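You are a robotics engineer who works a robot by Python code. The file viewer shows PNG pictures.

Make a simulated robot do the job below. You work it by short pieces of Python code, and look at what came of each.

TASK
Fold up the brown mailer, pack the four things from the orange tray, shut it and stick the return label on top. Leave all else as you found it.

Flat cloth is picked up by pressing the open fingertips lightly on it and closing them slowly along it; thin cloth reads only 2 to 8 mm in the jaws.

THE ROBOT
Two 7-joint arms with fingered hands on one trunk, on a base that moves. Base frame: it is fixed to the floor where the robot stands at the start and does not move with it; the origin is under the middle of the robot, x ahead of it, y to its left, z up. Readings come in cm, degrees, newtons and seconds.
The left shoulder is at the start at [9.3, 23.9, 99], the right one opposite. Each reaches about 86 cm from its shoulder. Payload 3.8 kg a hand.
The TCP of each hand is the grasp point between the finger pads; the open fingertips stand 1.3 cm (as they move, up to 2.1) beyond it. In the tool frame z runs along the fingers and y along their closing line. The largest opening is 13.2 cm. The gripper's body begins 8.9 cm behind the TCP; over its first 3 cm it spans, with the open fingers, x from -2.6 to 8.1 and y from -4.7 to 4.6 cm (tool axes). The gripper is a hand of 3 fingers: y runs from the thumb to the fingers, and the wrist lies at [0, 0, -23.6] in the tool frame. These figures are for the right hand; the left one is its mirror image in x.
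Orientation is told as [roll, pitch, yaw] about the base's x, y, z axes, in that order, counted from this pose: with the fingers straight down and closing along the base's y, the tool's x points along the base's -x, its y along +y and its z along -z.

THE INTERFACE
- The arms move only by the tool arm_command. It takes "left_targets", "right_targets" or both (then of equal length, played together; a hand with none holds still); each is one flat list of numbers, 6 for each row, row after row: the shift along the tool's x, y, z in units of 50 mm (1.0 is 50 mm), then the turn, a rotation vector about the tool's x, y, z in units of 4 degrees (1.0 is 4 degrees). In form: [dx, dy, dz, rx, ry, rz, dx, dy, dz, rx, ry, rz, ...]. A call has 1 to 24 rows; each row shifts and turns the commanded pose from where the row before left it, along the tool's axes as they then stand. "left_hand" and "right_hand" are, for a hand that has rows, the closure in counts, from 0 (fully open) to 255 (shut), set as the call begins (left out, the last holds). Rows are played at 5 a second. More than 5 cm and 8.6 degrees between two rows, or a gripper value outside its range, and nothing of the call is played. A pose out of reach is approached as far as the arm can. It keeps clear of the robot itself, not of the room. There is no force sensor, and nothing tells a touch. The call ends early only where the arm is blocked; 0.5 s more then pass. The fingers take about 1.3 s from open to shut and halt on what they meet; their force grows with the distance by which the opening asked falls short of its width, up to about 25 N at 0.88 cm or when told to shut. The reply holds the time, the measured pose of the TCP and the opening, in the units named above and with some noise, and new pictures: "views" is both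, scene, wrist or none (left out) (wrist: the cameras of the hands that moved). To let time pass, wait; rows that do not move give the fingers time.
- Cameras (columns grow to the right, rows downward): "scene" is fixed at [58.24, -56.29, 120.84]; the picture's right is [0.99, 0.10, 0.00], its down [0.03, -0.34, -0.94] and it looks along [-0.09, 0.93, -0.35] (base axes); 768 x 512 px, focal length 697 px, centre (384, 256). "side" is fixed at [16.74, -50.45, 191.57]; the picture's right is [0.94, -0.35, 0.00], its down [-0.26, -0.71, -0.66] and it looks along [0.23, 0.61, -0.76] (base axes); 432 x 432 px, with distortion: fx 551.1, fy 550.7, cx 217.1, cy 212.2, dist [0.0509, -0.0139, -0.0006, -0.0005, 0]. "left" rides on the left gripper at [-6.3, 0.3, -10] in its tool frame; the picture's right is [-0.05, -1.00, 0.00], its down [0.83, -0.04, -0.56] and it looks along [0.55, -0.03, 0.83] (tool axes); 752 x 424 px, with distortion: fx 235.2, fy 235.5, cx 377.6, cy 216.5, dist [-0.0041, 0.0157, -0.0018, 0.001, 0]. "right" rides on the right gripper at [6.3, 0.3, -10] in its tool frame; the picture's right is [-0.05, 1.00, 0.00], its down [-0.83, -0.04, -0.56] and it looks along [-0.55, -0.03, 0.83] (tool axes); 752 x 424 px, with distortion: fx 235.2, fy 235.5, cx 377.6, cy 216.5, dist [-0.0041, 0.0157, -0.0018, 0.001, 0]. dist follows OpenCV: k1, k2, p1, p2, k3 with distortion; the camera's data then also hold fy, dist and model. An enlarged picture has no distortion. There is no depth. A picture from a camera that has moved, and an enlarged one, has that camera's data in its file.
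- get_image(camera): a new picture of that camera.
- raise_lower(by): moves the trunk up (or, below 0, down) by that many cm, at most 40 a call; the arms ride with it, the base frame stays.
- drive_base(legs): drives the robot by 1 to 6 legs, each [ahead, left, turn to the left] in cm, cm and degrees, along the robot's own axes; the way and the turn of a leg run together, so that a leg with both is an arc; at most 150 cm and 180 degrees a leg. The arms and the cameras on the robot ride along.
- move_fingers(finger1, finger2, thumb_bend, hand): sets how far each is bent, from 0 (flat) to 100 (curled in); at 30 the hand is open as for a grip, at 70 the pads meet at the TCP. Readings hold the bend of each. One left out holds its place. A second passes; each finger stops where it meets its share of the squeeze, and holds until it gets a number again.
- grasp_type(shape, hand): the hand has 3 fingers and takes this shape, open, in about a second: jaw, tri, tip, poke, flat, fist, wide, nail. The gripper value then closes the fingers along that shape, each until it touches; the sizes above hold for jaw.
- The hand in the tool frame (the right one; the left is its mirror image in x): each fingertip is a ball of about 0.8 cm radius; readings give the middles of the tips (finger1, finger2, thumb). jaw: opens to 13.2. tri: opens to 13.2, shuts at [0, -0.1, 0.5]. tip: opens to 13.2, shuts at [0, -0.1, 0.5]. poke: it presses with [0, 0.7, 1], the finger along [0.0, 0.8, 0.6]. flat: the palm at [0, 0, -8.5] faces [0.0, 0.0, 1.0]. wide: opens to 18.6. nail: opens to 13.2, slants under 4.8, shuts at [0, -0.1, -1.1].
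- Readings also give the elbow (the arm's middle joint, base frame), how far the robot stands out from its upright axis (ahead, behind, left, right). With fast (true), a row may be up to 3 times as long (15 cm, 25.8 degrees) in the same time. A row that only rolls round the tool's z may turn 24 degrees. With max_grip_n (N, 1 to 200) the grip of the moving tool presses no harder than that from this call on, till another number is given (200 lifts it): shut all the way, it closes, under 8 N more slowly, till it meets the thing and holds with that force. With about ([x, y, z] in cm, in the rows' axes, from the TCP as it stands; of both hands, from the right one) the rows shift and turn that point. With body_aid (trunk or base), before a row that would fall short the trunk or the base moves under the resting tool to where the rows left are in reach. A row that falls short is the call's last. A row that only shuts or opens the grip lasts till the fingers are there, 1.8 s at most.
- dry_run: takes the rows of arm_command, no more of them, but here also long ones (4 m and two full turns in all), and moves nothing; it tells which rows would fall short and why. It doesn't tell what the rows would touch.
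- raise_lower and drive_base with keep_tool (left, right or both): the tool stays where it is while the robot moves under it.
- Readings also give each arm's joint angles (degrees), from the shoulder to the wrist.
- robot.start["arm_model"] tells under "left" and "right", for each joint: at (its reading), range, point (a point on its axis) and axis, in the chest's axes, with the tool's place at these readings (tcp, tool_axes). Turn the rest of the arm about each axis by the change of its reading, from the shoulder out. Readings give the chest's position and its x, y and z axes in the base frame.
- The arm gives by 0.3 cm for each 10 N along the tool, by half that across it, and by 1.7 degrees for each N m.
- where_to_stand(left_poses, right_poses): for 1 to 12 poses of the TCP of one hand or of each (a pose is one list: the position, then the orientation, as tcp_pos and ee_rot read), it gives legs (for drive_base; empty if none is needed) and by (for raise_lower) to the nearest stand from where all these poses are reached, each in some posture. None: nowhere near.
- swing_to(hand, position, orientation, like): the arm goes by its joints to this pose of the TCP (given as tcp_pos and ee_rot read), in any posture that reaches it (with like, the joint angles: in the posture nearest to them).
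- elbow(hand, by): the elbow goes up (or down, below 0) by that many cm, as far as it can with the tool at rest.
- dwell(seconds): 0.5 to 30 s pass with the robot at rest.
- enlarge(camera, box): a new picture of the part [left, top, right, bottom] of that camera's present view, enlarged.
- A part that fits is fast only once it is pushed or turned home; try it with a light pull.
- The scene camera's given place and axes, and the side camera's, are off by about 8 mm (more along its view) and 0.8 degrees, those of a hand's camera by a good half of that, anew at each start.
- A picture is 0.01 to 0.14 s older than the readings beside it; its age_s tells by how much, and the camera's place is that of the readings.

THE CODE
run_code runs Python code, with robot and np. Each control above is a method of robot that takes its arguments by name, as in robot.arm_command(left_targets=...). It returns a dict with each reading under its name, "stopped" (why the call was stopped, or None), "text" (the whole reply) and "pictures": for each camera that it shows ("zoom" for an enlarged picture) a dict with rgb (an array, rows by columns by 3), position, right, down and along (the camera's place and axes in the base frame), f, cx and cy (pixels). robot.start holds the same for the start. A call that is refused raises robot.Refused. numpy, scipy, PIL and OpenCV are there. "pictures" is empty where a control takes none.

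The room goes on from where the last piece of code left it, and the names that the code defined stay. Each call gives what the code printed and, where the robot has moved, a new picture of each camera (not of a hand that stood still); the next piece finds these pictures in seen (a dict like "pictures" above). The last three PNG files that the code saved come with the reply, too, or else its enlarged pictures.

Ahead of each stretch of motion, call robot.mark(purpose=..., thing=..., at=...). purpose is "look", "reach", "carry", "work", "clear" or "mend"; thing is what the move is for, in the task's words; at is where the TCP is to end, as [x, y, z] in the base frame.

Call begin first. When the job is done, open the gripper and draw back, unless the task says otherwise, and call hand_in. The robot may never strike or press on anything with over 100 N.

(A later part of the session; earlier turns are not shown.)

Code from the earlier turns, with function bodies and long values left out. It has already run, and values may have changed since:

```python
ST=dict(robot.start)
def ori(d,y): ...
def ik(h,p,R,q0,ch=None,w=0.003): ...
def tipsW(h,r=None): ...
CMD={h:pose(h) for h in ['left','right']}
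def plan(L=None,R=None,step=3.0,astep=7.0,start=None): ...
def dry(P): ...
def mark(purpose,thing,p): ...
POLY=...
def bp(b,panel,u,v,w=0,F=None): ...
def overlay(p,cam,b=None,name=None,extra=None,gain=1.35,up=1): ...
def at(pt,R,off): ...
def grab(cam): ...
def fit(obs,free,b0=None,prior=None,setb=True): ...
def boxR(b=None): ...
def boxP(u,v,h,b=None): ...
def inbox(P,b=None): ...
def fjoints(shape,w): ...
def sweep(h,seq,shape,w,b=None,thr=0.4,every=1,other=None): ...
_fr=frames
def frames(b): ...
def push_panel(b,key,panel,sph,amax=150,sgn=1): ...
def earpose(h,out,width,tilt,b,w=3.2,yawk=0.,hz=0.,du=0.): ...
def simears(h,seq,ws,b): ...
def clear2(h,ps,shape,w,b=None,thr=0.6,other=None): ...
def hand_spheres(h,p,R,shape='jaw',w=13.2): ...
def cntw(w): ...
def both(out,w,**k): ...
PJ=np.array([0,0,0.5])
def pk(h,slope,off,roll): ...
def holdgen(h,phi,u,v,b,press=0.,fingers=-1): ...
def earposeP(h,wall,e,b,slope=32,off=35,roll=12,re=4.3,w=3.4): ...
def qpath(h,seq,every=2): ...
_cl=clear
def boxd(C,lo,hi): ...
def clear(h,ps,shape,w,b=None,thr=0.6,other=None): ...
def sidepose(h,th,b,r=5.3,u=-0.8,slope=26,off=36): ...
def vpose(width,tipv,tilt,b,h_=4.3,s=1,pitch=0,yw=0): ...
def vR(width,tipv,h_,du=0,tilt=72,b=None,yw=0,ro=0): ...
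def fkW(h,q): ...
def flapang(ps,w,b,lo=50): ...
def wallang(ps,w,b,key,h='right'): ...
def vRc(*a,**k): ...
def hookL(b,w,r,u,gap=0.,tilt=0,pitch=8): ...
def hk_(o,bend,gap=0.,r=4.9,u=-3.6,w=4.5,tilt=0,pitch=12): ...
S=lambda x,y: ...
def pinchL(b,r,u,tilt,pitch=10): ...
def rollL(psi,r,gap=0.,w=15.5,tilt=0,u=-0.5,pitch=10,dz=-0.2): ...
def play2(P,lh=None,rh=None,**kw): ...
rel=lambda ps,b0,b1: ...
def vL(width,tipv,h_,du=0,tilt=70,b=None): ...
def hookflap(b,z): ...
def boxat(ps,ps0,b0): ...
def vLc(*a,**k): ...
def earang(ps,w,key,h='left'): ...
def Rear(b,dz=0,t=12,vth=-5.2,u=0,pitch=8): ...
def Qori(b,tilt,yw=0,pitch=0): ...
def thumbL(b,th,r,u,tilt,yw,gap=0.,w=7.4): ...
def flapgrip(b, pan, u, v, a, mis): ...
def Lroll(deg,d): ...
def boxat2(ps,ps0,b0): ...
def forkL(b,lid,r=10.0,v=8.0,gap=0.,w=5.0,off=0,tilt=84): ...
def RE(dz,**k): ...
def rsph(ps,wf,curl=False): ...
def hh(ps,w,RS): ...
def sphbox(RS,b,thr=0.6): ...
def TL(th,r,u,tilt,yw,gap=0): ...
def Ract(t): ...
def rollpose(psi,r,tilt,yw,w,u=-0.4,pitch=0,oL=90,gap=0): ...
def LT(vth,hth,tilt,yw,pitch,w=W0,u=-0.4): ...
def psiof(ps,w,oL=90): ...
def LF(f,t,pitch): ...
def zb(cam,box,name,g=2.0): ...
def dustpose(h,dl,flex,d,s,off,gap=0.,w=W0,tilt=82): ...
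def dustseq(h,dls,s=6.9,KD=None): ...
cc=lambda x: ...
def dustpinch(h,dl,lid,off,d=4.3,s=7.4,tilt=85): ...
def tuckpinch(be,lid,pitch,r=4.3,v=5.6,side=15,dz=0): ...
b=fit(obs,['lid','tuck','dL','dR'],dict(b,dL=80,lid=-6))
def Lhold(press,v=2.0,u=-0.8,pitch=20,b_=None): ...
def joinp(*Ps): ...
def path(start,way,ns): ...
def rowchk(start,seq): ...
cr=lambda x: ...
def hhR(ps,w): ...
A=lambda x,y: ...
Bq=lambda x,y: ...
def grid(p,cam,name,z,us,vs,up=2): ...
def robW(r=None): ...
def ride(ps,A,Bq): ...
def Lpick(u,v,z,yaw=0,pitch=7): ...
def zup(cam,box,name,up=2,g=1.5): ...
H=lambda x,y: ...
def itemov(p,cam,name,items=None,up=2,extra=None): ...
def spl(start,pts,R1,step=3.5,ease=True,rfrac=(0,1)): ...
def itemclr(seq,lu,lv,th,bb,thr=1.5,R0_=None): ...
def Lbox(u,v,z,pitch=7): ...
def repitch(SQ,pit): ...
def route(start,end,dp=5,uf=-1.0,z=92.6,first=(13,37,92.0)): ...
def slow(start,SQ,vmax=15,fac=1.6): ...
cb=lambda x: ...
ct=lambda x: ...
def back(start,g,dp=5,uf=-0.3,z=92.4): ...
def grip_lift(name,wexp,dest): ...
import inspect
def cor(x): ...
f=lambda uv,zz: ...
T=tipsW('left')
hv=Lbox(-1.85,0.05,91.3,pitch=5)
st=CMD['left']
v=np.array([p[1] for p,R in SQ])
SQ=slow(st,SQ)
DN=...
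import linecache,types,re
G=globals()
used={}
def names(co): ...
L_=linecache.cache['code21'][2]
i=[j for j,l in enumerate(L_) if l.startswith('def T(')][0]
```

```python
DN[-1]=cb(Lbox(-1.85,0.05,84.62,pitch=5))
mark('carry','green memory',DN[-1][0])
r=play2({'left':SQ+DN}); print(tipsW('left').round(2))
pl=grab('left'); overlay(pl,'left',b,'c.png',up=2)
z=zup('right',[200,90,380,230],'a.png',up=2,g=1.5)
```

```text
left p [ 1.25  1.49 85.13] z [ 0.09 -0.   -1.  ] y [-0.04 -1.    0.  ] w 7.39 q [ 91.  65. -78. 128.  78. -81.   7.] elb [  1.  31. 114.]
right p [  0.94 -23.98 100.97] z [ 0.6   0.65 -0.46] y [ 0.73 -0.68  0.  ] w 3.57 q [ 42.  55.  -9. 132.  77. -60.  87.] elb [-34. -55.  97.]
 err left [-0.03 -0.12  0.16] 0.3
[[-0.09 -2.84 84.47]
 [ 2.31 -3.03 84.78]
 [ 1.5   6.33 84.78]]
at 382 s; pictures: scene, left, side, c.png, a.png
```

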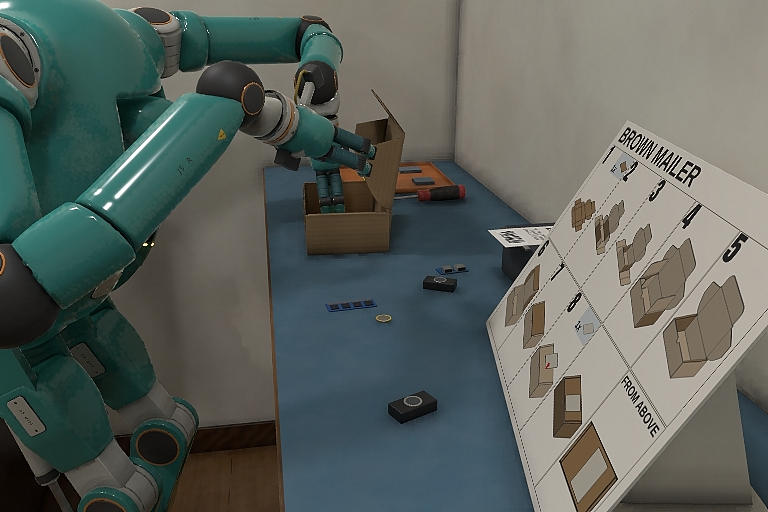

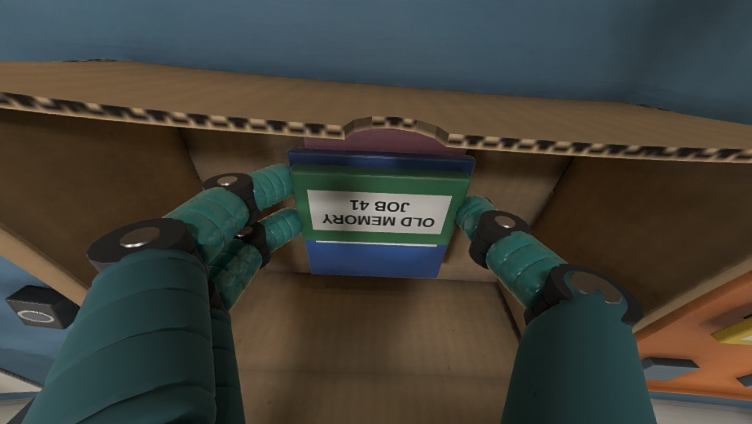

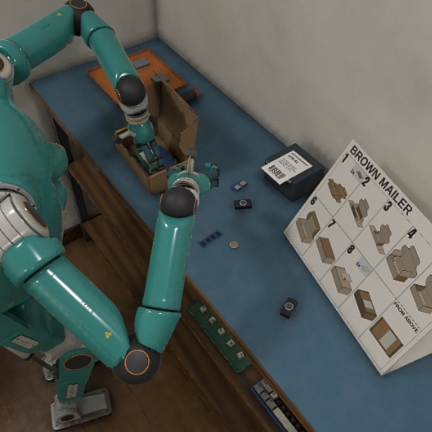

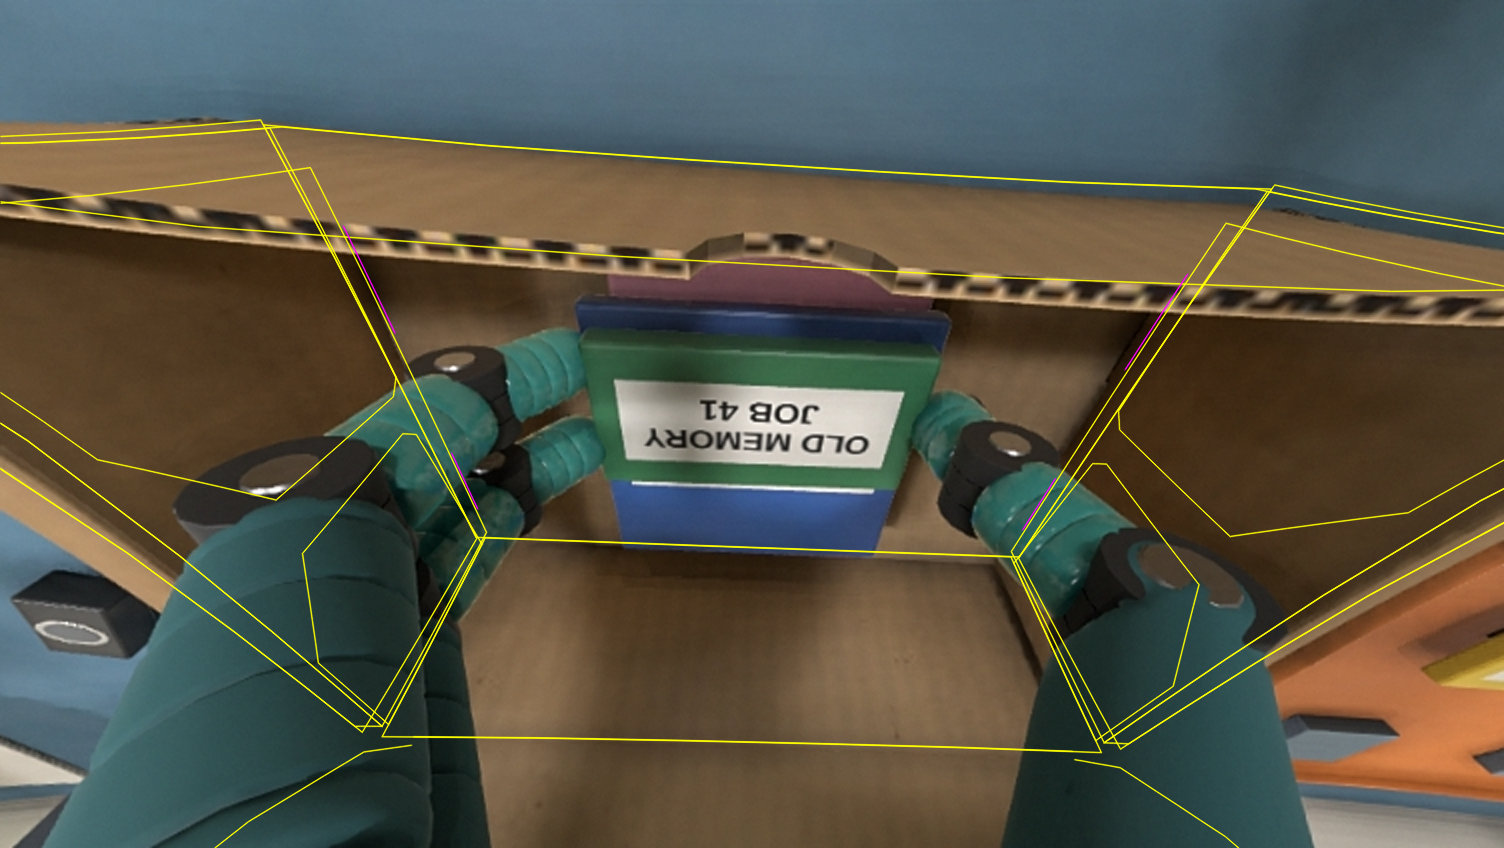

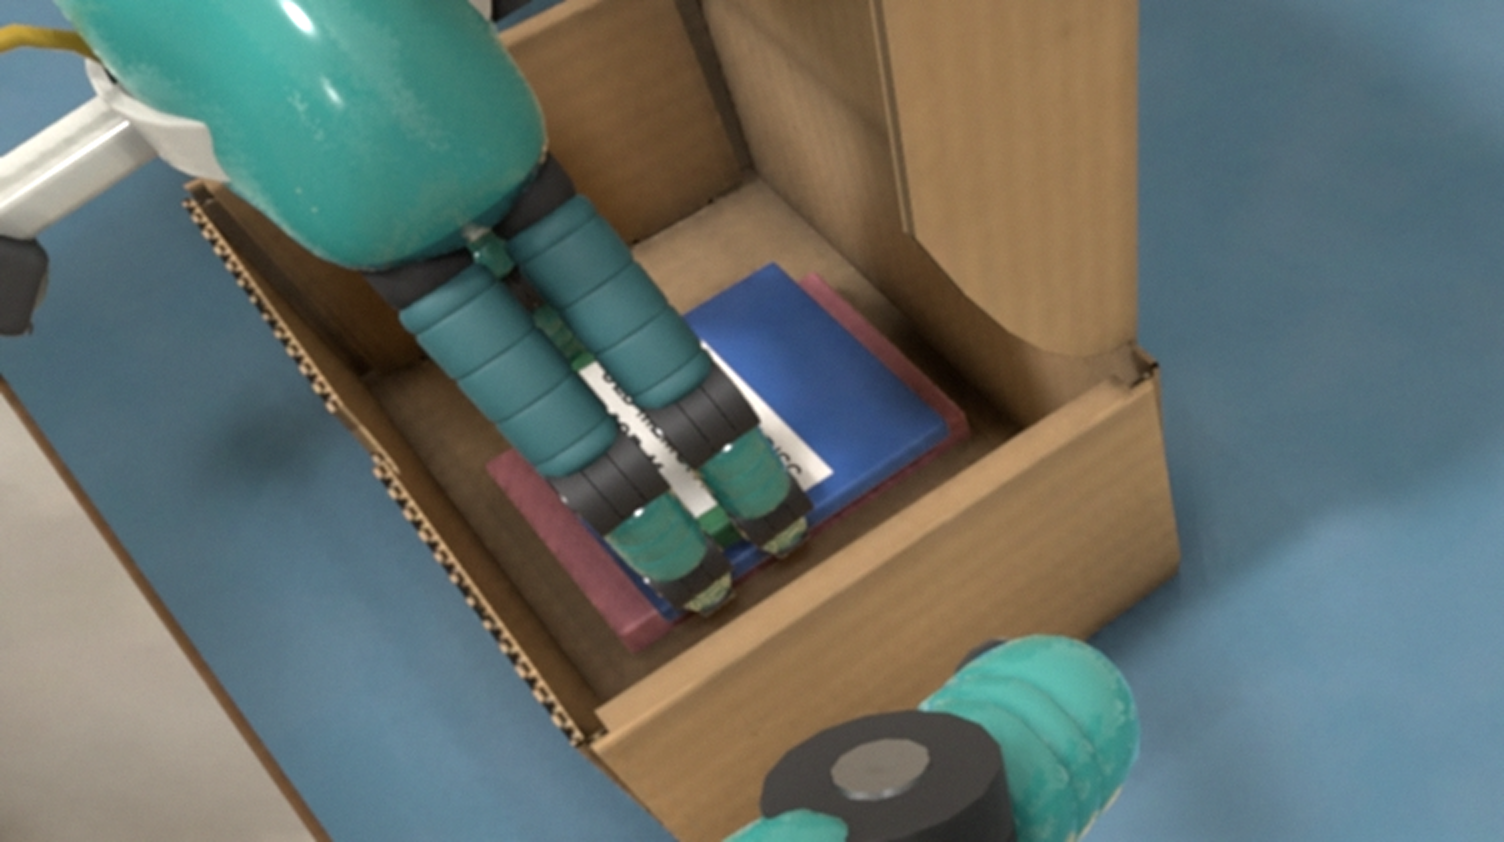

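```python
mark('clear','green memory',CMD['left'][0]+[0,0,7])
r=play2({'left':[CMD['left']]},lh=cntw(8.6),quiet=True); print(ST['left_width'])
gp=Lpick(13.42,33.6,83.72,pitch=5); g=(gp[0]+[0.1,0.03,-0.17],gp[1]); st=CMD['left']; p0=st[0]
SQ=spl(st,[p0+[-0.2,0,4.2],(0.6,2.8,91.8),(-0.3,9.5,92.6),(1.2,20,92.6),(6.5,28.5,91.8),g[0]+[-1.4,-0.4,5.2],g[0]+[-0.2,0,2.2]],g[1],step=3.6)
v=np.array([p[1] for p,R in SQ]); SQ=repitch(SQ,5*np.interp(v,[p0[1]+0.3,7,18,32],[0,1,1,0]))
sweep('left',SQ,'wide',8.6,b,1.3); print(rowchk(st,SQ),len(SQ)); r=dry({'left':SQ})
assert 'every row is in reach' in r['text']
r=play2({'left':SQ[:2]},quiet=True)
mark('reach','yellow modem',g[0])
r=play2({'left':SQ[2:]},lh=cntw(7.2))
TP=tipsW('left'); print(TP.round(2))
pl=grab('left'); itemov(pl,'left','a.png',items={'y':(13.7,33.15,4.15,5.55,83.4,84.0)},extra=TP)
z=zup('right',[200,90,380,230],'b.png',up=2,g=1.5)
```

```text
8.55
   left 13 {'tray': ('f1_tip', 0.7)}
(np.float64(3.5), np.float64(2.5)) 14
every row is in reach
left fingertips at the last pose, as now bent (base frame): [[42.2, 91.2, 85.7], [44.5, 91.8, 85.9], [40.6, 101.5, 85.9]]
left p [13.16 33.59 86.31] z [ 0.09  0.   -1.  ] y [ 0. -1. -0.] w 7.16 q [ 74. 104. -74. 103.  97. -63. -57.] elb [-14.  45. 120.]
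right p [  1.04 -23.9  100.98] z [ 0.6   0.65 -0.46] y [ 0.73 -0.68  0.  ] w 3.57 q [ 42.  55.  -9. 132.  77. -60.  87.] elb [-34. -55.  97.]
 err left [-0.11 -0.04  0.06] 0.4
[[11.96 29.08 85.66]
 [14.42 29.25 85.93]
 [13.2  38.02 85.89]]
at 387 s; pictures: scene, left, side, a.png, b.png
```

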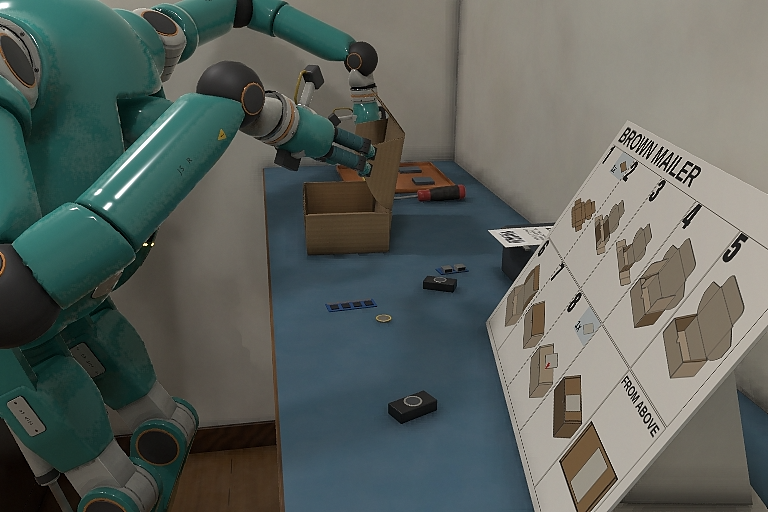

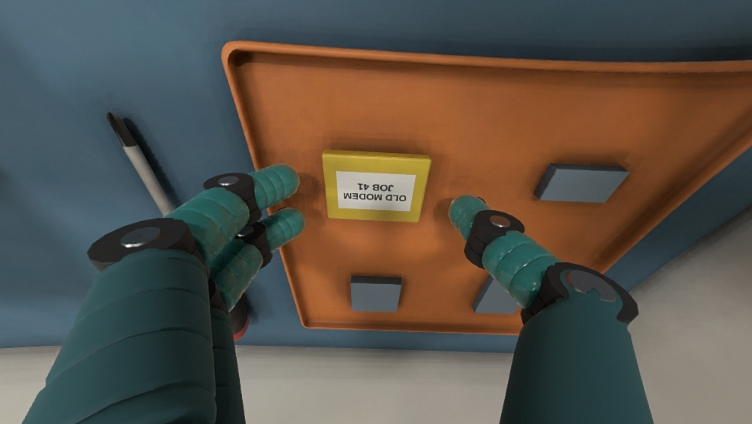

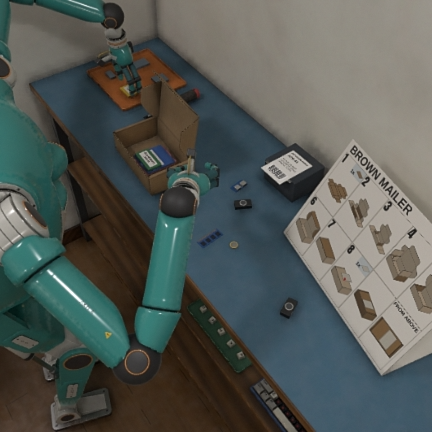

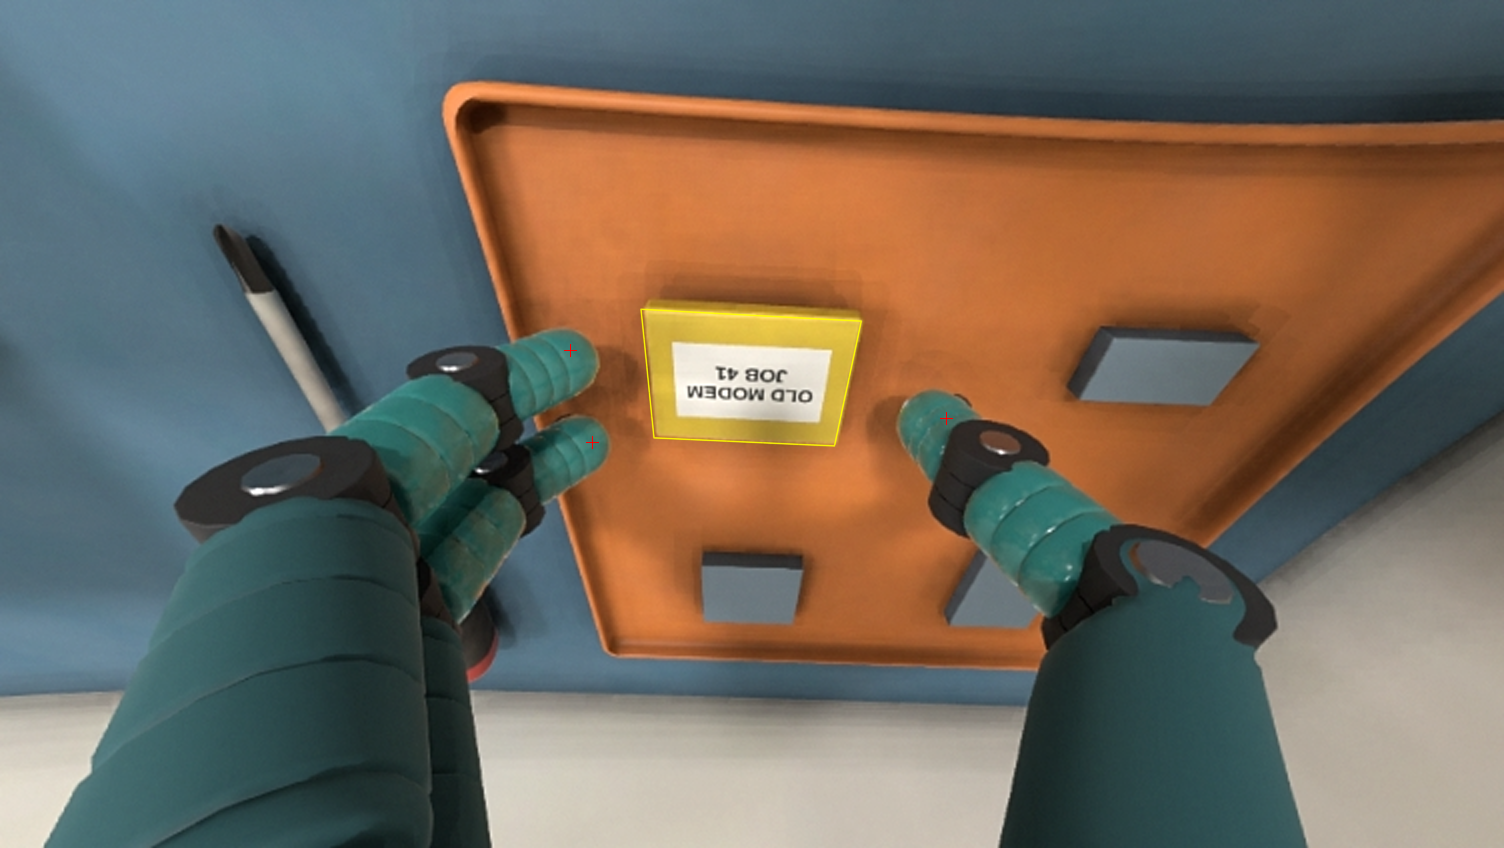

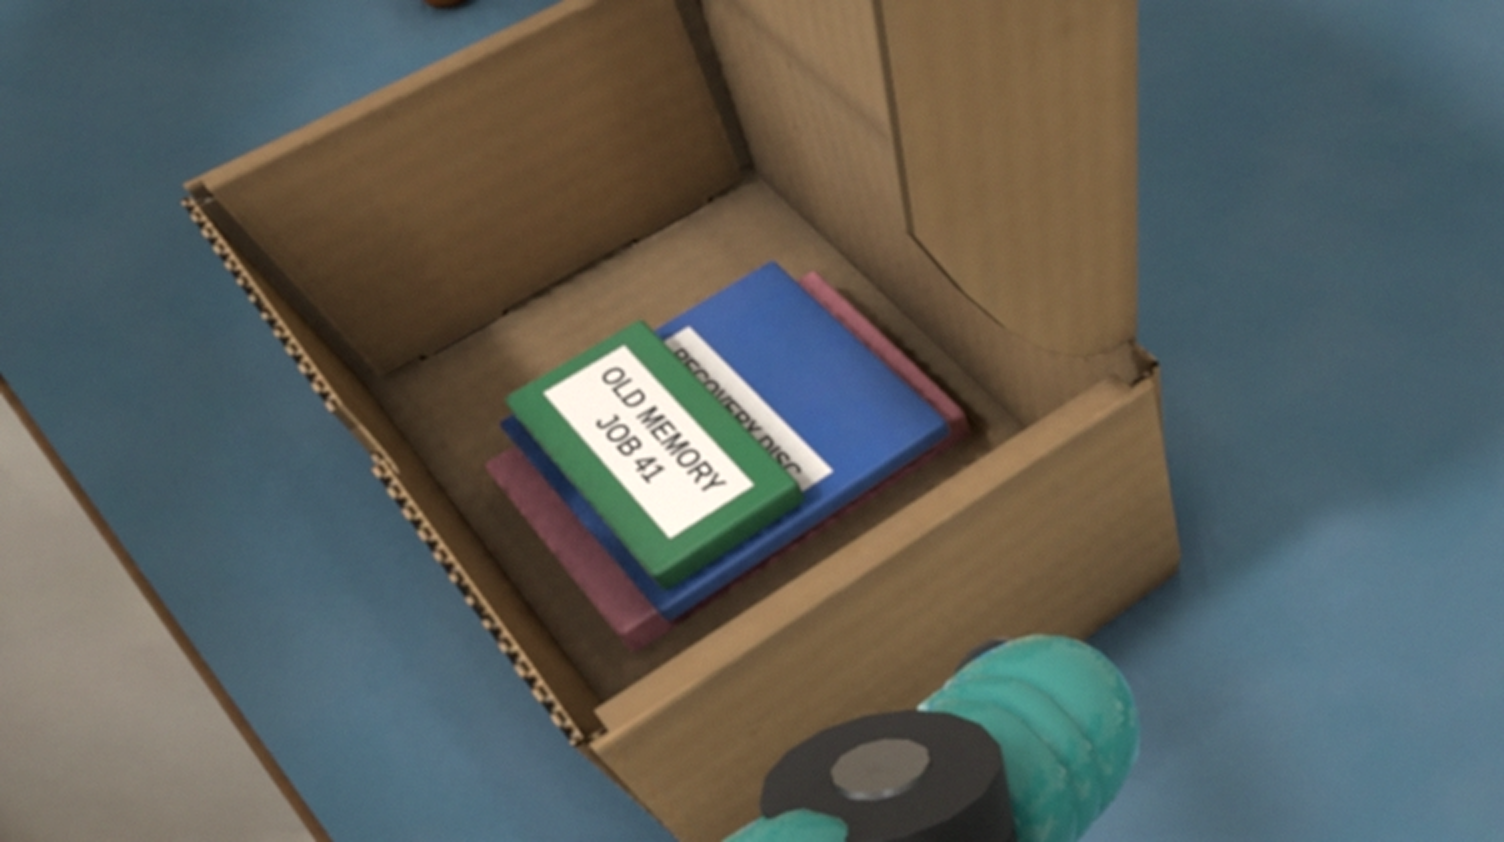

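```python
g=(gp[0]+[0.12,-0.08,-0.12],gp[1])
mark('reach','yellow modem',g[0])
r=play2({'left':[(g[0]+[-0.1,0,1.1],g[1]),(g[0]+[0,0,0.35],g[1]),g]},quiet=True); print(tipsW('left').round(2).tolist())
hv=Lbox(2.65,0.05,91.3,pitch=9)
grip_lift('yellow modem',5.1,hv)
z=zup('left',[230,130,520,260],'b.png',up=2,g=1.4)
st=CMD['left']
SQ=spl(st,[(11.2,32,90.6),(6,27.5,92.2),(1.2,20,92.6),(-0.3,11,92.6),(1.2,4.6,92.3),cb(Lbox(0.8,0.05,90.6,pitch=7))[0]],Lbox(0,0,0,pitch=7)[1],step=3.6)
v=np.array([p[1] for p,R in SQ]); SQ=repitch(SQ,5*np.interp(v,[1.6,7,18,32],[0,1,1,0])); SQ=slow(st,SQ)
DN=plan([cb(Lbox(2.2,0.05,87.6,pitch=8)),cb(Lbox(2.65,0.05,85.9,pitch=8)),cb(Lbox(2.65,0.05,84.8,pitch=8))],None,step=[1.8,1.0,0.6],start={'left':SQ[-1]})['left']
sweep('left',SQ+DN,'wide',6.4,b,1.8); itemclr(SQ+DN,4.15,5.55,0.6,b); print(rowchk(st,SQ+DN),len(SQ+DN))
r=dry({'left':SQ+DN})
```

```text
[[12.28, 28.85, 83.57], [14.73, 29.03, 83.84], [13.51, 37.79, 83.8]]
5.12 [[12.42, 30.0, 83.68], [14.73, 29.96, 83.86], [13.51, 36.94, 83.83]]
5.12
   left 21 {'base': ('f1_tip', 1.29), 'table': ('f1_tip', 1.6)}
(np.float64(3.4), np.float64(1.7)) 22
every row is in reach
left fingertips at the last pose, as now bent (base frame): [[42.7, 59.9, 84.5], [45.0, 60.4, 84.8], [42.3, 66.7, 84.8]]
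at 391 s; pictures: scene, left, side, b.png
```

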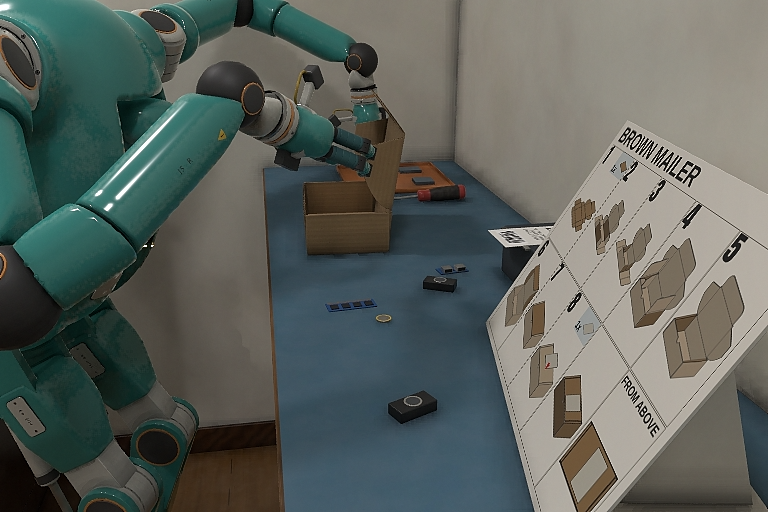

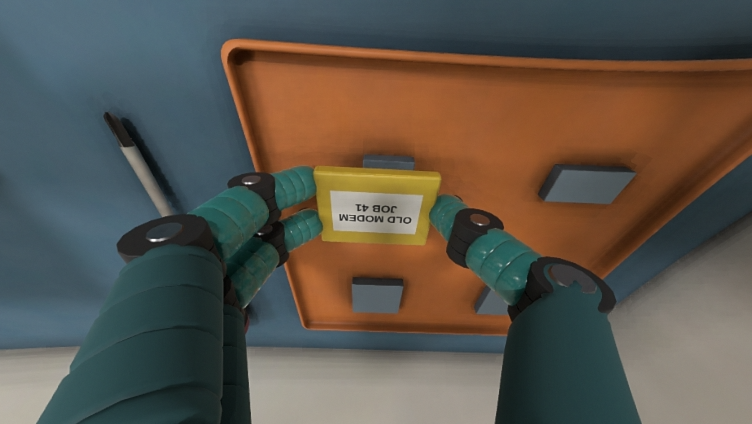

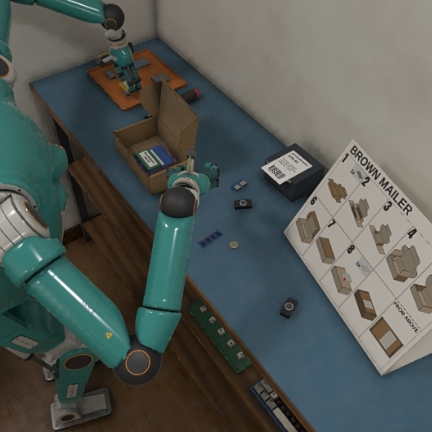

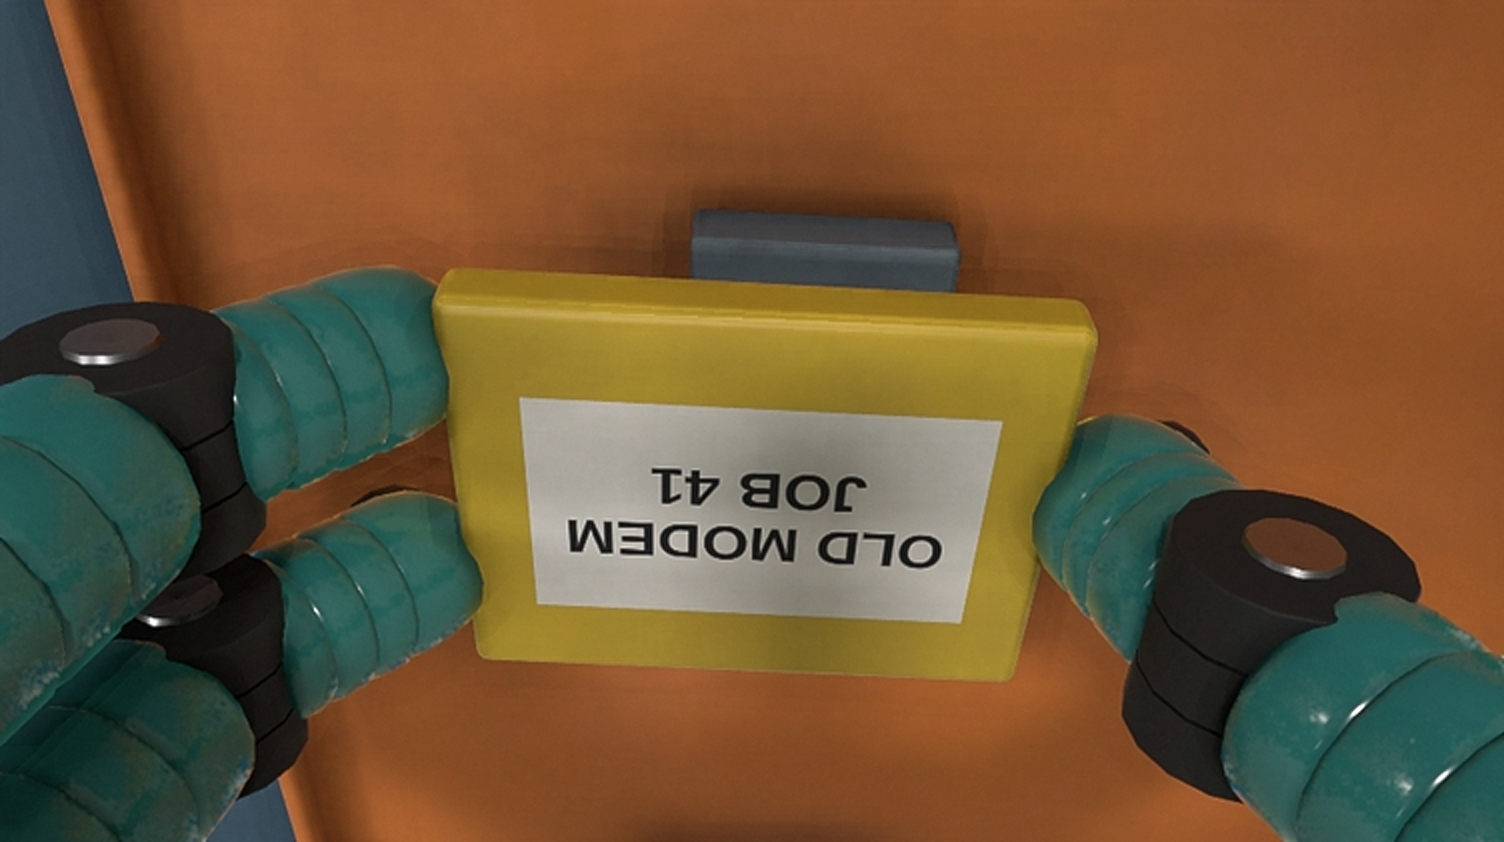

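```python
DN[-1]=cb(Lbox(2.65,0.05,84.86,pitch=8))
mark('carry','yellow modem',DN[-1][0])
r=play2({'left':SQ+DN}); print(tipsW('left').round(2))
z=zup('right',[200,90,380,230],'a.png',up=2,g=1.5)
```

```text
left p [ 5.68  1.31 85.51] z [ 0.14 -0.01 -0.99] y [-0.03 -1.    0.01] w 5.12 q [ 91.  65. -76. 122.  76. -80.   2.] elb [  1.  31. 114.]
right p [  1.01 -23.89 100.97] z [ 0.6   0.65 -0.46] y [ 0.73 -0.68  0.  ] w 3.57 q [ 42.  55.  -9. 132.  77. -60.  87.] elb [-33. -55.  97.]
 err left [-0.07 -0.15  0.3 ] 0.6
[[ 4.46 -1.92 84.88]
 [ 6.83 -2.07 85.21]
 [ 5.81  4.75 84.98]]
at 395 s; pictures: scene, left, side, a.png
```

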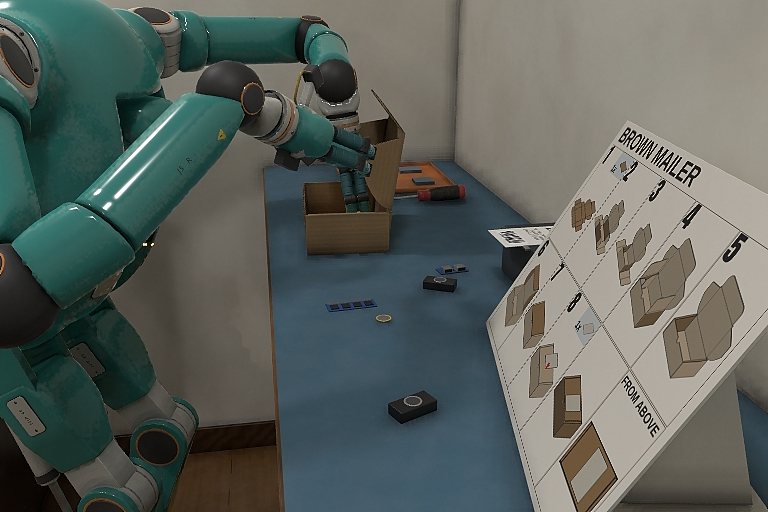

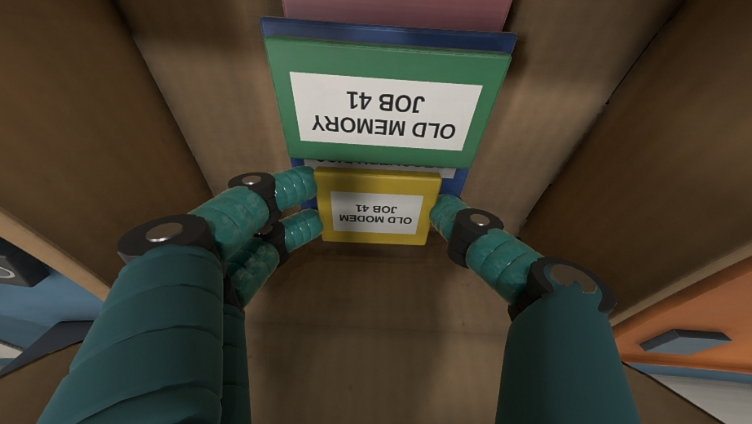

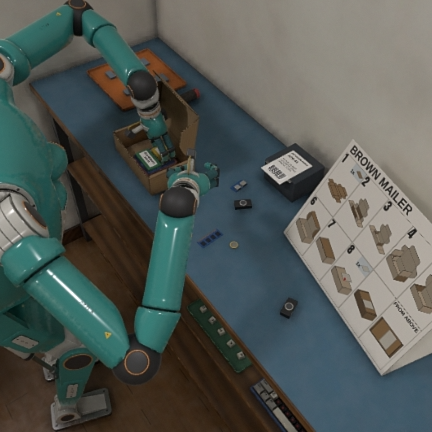

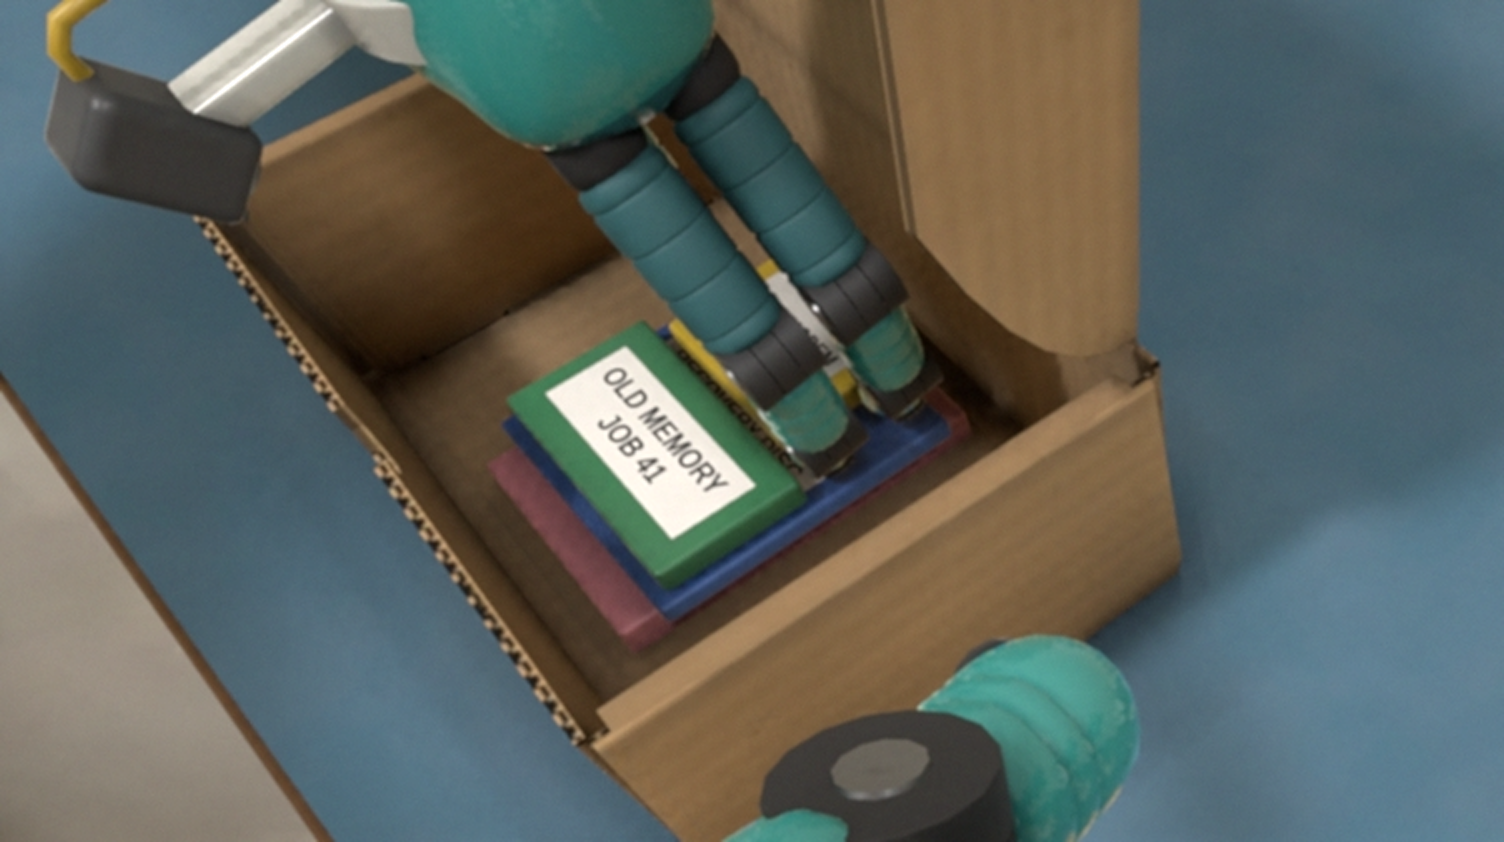

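```python
p,R=CMD['left']; e=p+[0,0,-0.2]
r=play2({'left':[(e,R)]},quiet=True)
mark('clear','yellow modem',e)
r=play2({'left':[(e,R)]},lh=cntw(6.4),quiet=True); print(ST['left_width'])
z=zup('right',[200,90,380,230],'a.png',up=2,g=1.5)
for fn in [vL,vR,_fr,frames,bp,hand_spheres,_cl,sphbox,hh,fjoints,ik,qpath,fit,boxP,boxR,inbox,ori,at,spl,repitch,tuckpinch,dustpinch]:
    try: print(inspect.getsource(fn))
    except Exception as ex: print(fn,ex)
print(POLY); print(S); print(PJ)
```

```text
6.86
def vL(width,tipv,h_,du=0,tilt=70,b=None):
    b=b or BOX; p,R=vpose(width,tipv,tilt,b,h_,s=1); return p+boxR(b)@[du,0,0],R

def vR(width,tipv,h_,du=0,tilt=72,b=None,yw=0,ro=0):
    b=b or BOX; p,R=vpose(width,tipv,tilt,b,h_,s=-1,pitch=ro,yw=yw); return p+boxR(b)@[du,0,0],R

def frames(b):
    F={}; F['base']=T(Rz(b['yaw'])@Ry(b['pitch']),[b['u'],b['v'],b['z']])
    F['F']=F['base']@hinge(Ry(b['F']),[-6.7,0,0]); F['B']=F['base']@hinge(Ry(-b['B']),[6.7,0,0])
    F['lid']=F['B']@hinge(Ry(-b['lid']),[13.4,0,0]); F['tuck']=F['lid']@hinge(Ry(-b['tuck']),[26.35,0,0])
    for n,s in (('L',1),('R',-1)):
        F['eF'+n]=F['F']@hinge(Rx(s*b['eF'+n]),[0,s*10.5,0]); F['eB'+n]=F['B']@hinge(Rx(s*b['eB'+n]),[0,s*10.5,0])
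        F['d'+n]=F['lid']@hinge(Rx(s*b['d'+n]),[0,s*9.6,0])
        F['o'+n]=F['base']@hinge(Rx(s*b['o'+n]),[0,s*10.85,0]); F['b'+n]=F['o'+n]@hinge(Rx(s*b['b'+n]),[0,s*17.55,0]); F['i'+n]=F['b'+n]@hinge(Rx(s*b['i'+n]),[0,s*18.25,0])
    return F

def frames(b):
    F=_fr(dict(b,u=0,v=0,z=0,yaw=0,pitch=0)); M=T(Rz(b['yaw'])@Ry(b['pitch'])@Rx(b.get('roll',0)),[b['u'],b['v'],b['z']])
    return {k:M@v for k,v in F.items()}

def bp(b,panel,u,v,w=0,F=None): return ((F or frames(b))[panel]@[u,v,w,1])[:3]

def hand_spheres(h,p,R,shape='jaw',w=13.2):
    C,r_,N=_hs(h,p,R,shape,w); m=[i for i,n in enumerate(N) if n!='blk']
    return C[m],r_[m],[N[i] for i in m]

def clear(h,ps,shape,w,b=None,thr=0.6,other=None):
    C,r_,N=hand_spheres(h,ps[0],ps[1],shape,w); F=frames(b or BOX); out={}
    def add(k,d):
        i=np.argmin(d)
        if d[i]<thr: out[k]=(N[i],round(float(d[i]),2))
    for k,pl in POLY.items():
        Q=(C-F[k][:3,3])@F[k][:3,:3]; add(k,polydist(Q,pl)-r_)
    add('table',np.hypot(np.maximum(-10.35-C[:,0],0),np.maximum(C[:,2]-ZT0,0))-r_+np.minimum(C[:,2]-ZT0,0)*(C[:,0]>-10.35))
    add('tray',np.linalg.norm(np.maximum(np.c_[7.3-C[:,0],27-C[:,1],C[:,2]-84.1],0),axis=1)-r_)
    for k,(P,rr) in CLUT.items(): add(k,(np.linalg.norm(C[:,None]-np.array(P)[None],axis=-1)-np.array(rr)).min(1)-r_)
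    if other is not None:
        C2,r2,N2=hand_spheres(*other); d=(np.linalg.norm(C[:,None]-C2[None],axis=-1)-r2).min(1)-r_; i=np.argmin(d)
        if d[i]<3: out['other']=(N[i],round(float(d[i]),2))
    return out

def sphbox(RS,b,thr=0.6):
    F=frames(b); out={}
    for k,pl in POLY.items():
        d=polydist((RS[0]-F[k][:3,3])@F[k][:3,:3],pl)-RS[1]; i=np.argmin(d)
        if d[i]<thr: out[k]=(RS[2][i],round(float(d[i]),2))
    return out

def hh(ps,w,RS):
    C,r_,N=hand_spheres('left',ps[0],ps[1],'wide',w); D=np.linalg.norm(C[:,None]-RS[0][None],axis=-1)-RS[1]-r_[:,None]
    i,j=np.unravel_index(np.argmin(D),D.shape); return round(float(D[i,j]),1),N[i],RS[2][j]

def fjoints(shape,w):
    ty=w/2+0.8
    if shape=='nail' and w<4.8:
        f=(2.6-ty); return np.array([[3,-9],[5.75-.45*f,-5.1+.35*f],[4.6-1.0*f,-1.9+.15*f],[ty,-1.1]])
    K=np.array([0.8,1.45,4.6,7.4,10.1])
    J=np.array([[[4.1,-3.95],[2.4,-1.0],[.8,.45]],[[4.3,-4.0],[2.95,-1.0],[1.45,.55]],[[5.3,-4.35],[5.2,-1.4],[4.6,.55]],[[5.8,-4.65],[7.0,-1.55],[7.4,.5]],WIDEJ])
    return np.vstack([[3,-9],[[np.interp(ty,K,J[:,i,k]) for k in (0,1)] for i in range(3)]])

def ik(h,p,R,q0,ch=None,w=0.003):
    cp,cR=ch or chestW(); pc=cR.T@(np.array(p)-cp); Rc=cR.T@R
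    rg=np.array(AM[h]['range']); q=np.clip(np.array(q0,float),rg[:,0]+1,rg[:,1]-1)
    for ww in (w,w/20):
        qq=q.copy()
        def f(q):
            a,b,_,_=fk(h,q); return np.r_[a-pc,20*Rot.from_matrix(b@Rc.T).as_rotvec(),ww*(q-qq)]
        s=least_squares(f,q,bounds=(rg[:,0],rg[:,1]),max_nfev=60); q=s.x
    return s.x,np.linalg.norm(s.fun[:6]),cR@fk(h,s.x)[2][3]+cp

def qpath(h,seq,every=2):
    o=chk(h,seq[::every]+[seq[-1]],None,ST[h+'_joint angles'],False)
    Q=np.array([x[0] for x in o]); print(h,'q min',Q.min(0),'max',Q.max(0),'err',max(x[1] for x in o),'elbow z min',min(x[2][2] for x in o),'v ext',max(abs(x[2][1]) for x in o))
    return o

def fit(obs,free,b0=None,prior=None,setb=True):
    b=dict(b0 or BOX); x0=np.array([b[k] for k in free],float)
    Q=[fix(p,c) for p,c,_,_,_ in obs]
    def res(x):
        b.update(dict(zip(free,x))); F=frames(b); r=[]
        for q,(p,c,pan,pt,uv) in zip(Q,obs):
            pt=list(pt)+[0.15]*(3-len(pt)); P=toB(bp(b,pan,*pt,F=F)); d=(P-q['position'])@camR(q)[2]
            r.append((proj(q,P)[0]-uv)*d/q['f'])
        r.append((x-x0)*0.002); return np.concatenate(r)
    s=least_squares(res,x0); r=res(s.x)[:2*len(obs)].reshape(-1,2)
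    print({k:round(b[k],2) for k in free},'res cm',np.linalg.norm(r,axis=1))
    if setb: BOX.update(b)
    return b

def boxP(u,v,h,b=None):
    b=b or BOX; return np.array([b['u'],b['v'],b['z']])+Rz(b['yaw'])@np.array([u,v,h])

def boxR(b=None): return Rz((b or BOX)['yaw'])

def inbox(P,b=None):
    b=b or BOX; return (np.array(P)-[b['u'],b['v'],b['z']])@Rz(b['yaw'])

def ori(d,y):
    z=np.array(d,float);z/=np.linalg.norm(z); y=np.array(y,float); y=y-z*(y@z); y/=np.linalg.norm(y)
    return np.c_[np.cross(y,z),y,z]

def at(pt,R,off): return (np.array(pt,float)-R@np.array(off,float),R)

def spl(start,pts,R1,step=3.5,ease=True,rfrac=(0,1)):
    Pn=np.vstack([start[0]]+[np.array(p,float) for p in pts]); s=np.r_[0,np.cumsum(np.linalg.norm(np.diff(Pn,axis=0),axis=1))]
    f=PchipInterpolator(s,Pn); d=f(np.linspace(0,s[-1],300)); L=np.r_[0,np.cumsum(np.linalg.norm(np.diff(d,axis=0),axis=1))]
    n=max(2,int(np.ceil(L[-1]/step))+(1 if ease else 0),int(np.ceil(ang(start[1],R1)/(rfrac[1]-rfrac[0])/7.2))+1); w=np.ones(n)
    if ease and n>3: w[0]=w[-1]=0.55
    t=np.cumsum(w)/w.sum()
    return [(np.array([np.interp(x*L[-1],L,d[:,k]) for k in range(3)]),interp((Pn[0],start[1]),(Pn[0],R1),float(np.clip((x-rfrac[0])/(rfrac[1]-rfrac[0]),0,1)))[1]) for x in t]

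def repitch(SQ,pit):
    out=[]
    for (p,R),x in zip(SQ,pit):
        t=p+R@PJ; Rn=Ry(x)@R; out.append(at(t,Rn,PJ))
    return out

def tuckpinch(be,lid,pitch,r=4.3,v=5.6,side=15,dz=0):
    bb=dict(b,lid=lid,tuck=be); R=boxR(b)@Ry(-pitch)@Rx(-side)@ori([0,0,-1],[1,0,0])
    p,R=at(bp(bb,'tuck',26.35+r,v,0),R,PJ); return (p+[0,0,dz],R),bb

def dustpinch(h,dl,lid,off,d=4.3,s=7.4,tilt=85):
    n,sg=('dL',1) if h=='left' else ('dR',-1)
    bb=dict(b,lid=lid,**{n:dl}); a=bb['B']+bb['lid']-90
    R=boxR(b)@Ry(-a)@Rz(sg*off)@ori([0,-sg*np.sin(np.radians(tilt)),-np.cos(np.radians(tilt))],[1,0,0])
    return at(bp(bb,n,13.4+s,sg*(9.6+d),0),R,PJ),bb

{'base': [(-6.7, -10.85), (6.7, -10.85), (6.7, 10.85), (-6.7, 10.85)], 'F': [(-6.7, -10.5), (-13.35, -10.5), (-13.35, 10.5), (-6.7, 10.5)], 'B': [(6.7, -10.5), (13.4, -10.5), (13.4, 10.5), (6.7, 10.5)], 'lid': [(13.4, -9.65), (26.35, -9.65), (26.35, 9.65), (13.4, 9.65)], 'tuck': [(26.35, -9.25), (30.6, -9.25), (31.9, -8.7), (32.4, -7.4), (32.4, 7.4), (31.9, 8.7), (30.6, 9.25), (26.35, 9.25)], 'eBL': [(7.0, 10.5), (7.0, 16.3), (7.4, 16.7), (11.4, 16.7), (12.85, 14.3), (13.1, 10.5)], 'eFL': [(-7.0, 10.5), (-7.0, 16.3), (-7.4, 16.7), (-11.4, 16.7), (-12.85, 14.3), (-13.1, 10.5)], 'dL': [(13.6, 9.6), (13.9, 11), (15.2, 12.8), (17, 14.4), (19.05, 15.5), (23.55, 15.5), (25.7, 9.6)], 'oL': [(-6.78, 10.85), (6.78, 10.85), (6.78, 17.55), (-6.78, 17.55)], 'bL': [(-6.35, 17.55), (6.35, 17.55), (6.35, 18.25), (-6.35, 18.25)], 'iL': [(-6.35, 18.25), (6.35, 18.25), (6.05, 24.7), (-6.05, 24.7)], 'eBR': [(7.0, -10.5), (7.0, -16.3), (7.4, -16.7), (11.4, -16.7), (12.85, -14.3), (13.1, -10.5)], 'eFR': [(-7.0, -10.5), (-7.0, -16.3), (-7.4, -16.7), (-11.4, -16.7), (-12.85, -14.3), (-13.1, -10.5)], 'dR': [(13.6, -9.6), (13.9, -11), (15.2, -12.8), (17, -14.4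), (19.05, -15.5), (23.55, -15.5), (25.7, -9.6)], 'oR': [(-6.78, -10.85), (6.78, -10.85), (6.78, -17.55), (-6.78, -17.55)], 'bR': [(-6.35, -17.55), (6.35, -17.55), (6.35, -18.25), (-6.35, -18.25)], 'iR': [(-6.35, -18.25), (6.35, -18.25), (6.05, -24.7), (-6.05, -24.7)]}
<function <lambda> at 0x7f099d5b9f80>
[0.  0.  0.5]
at 397 s; pictures: scene, left, side, a.png
```

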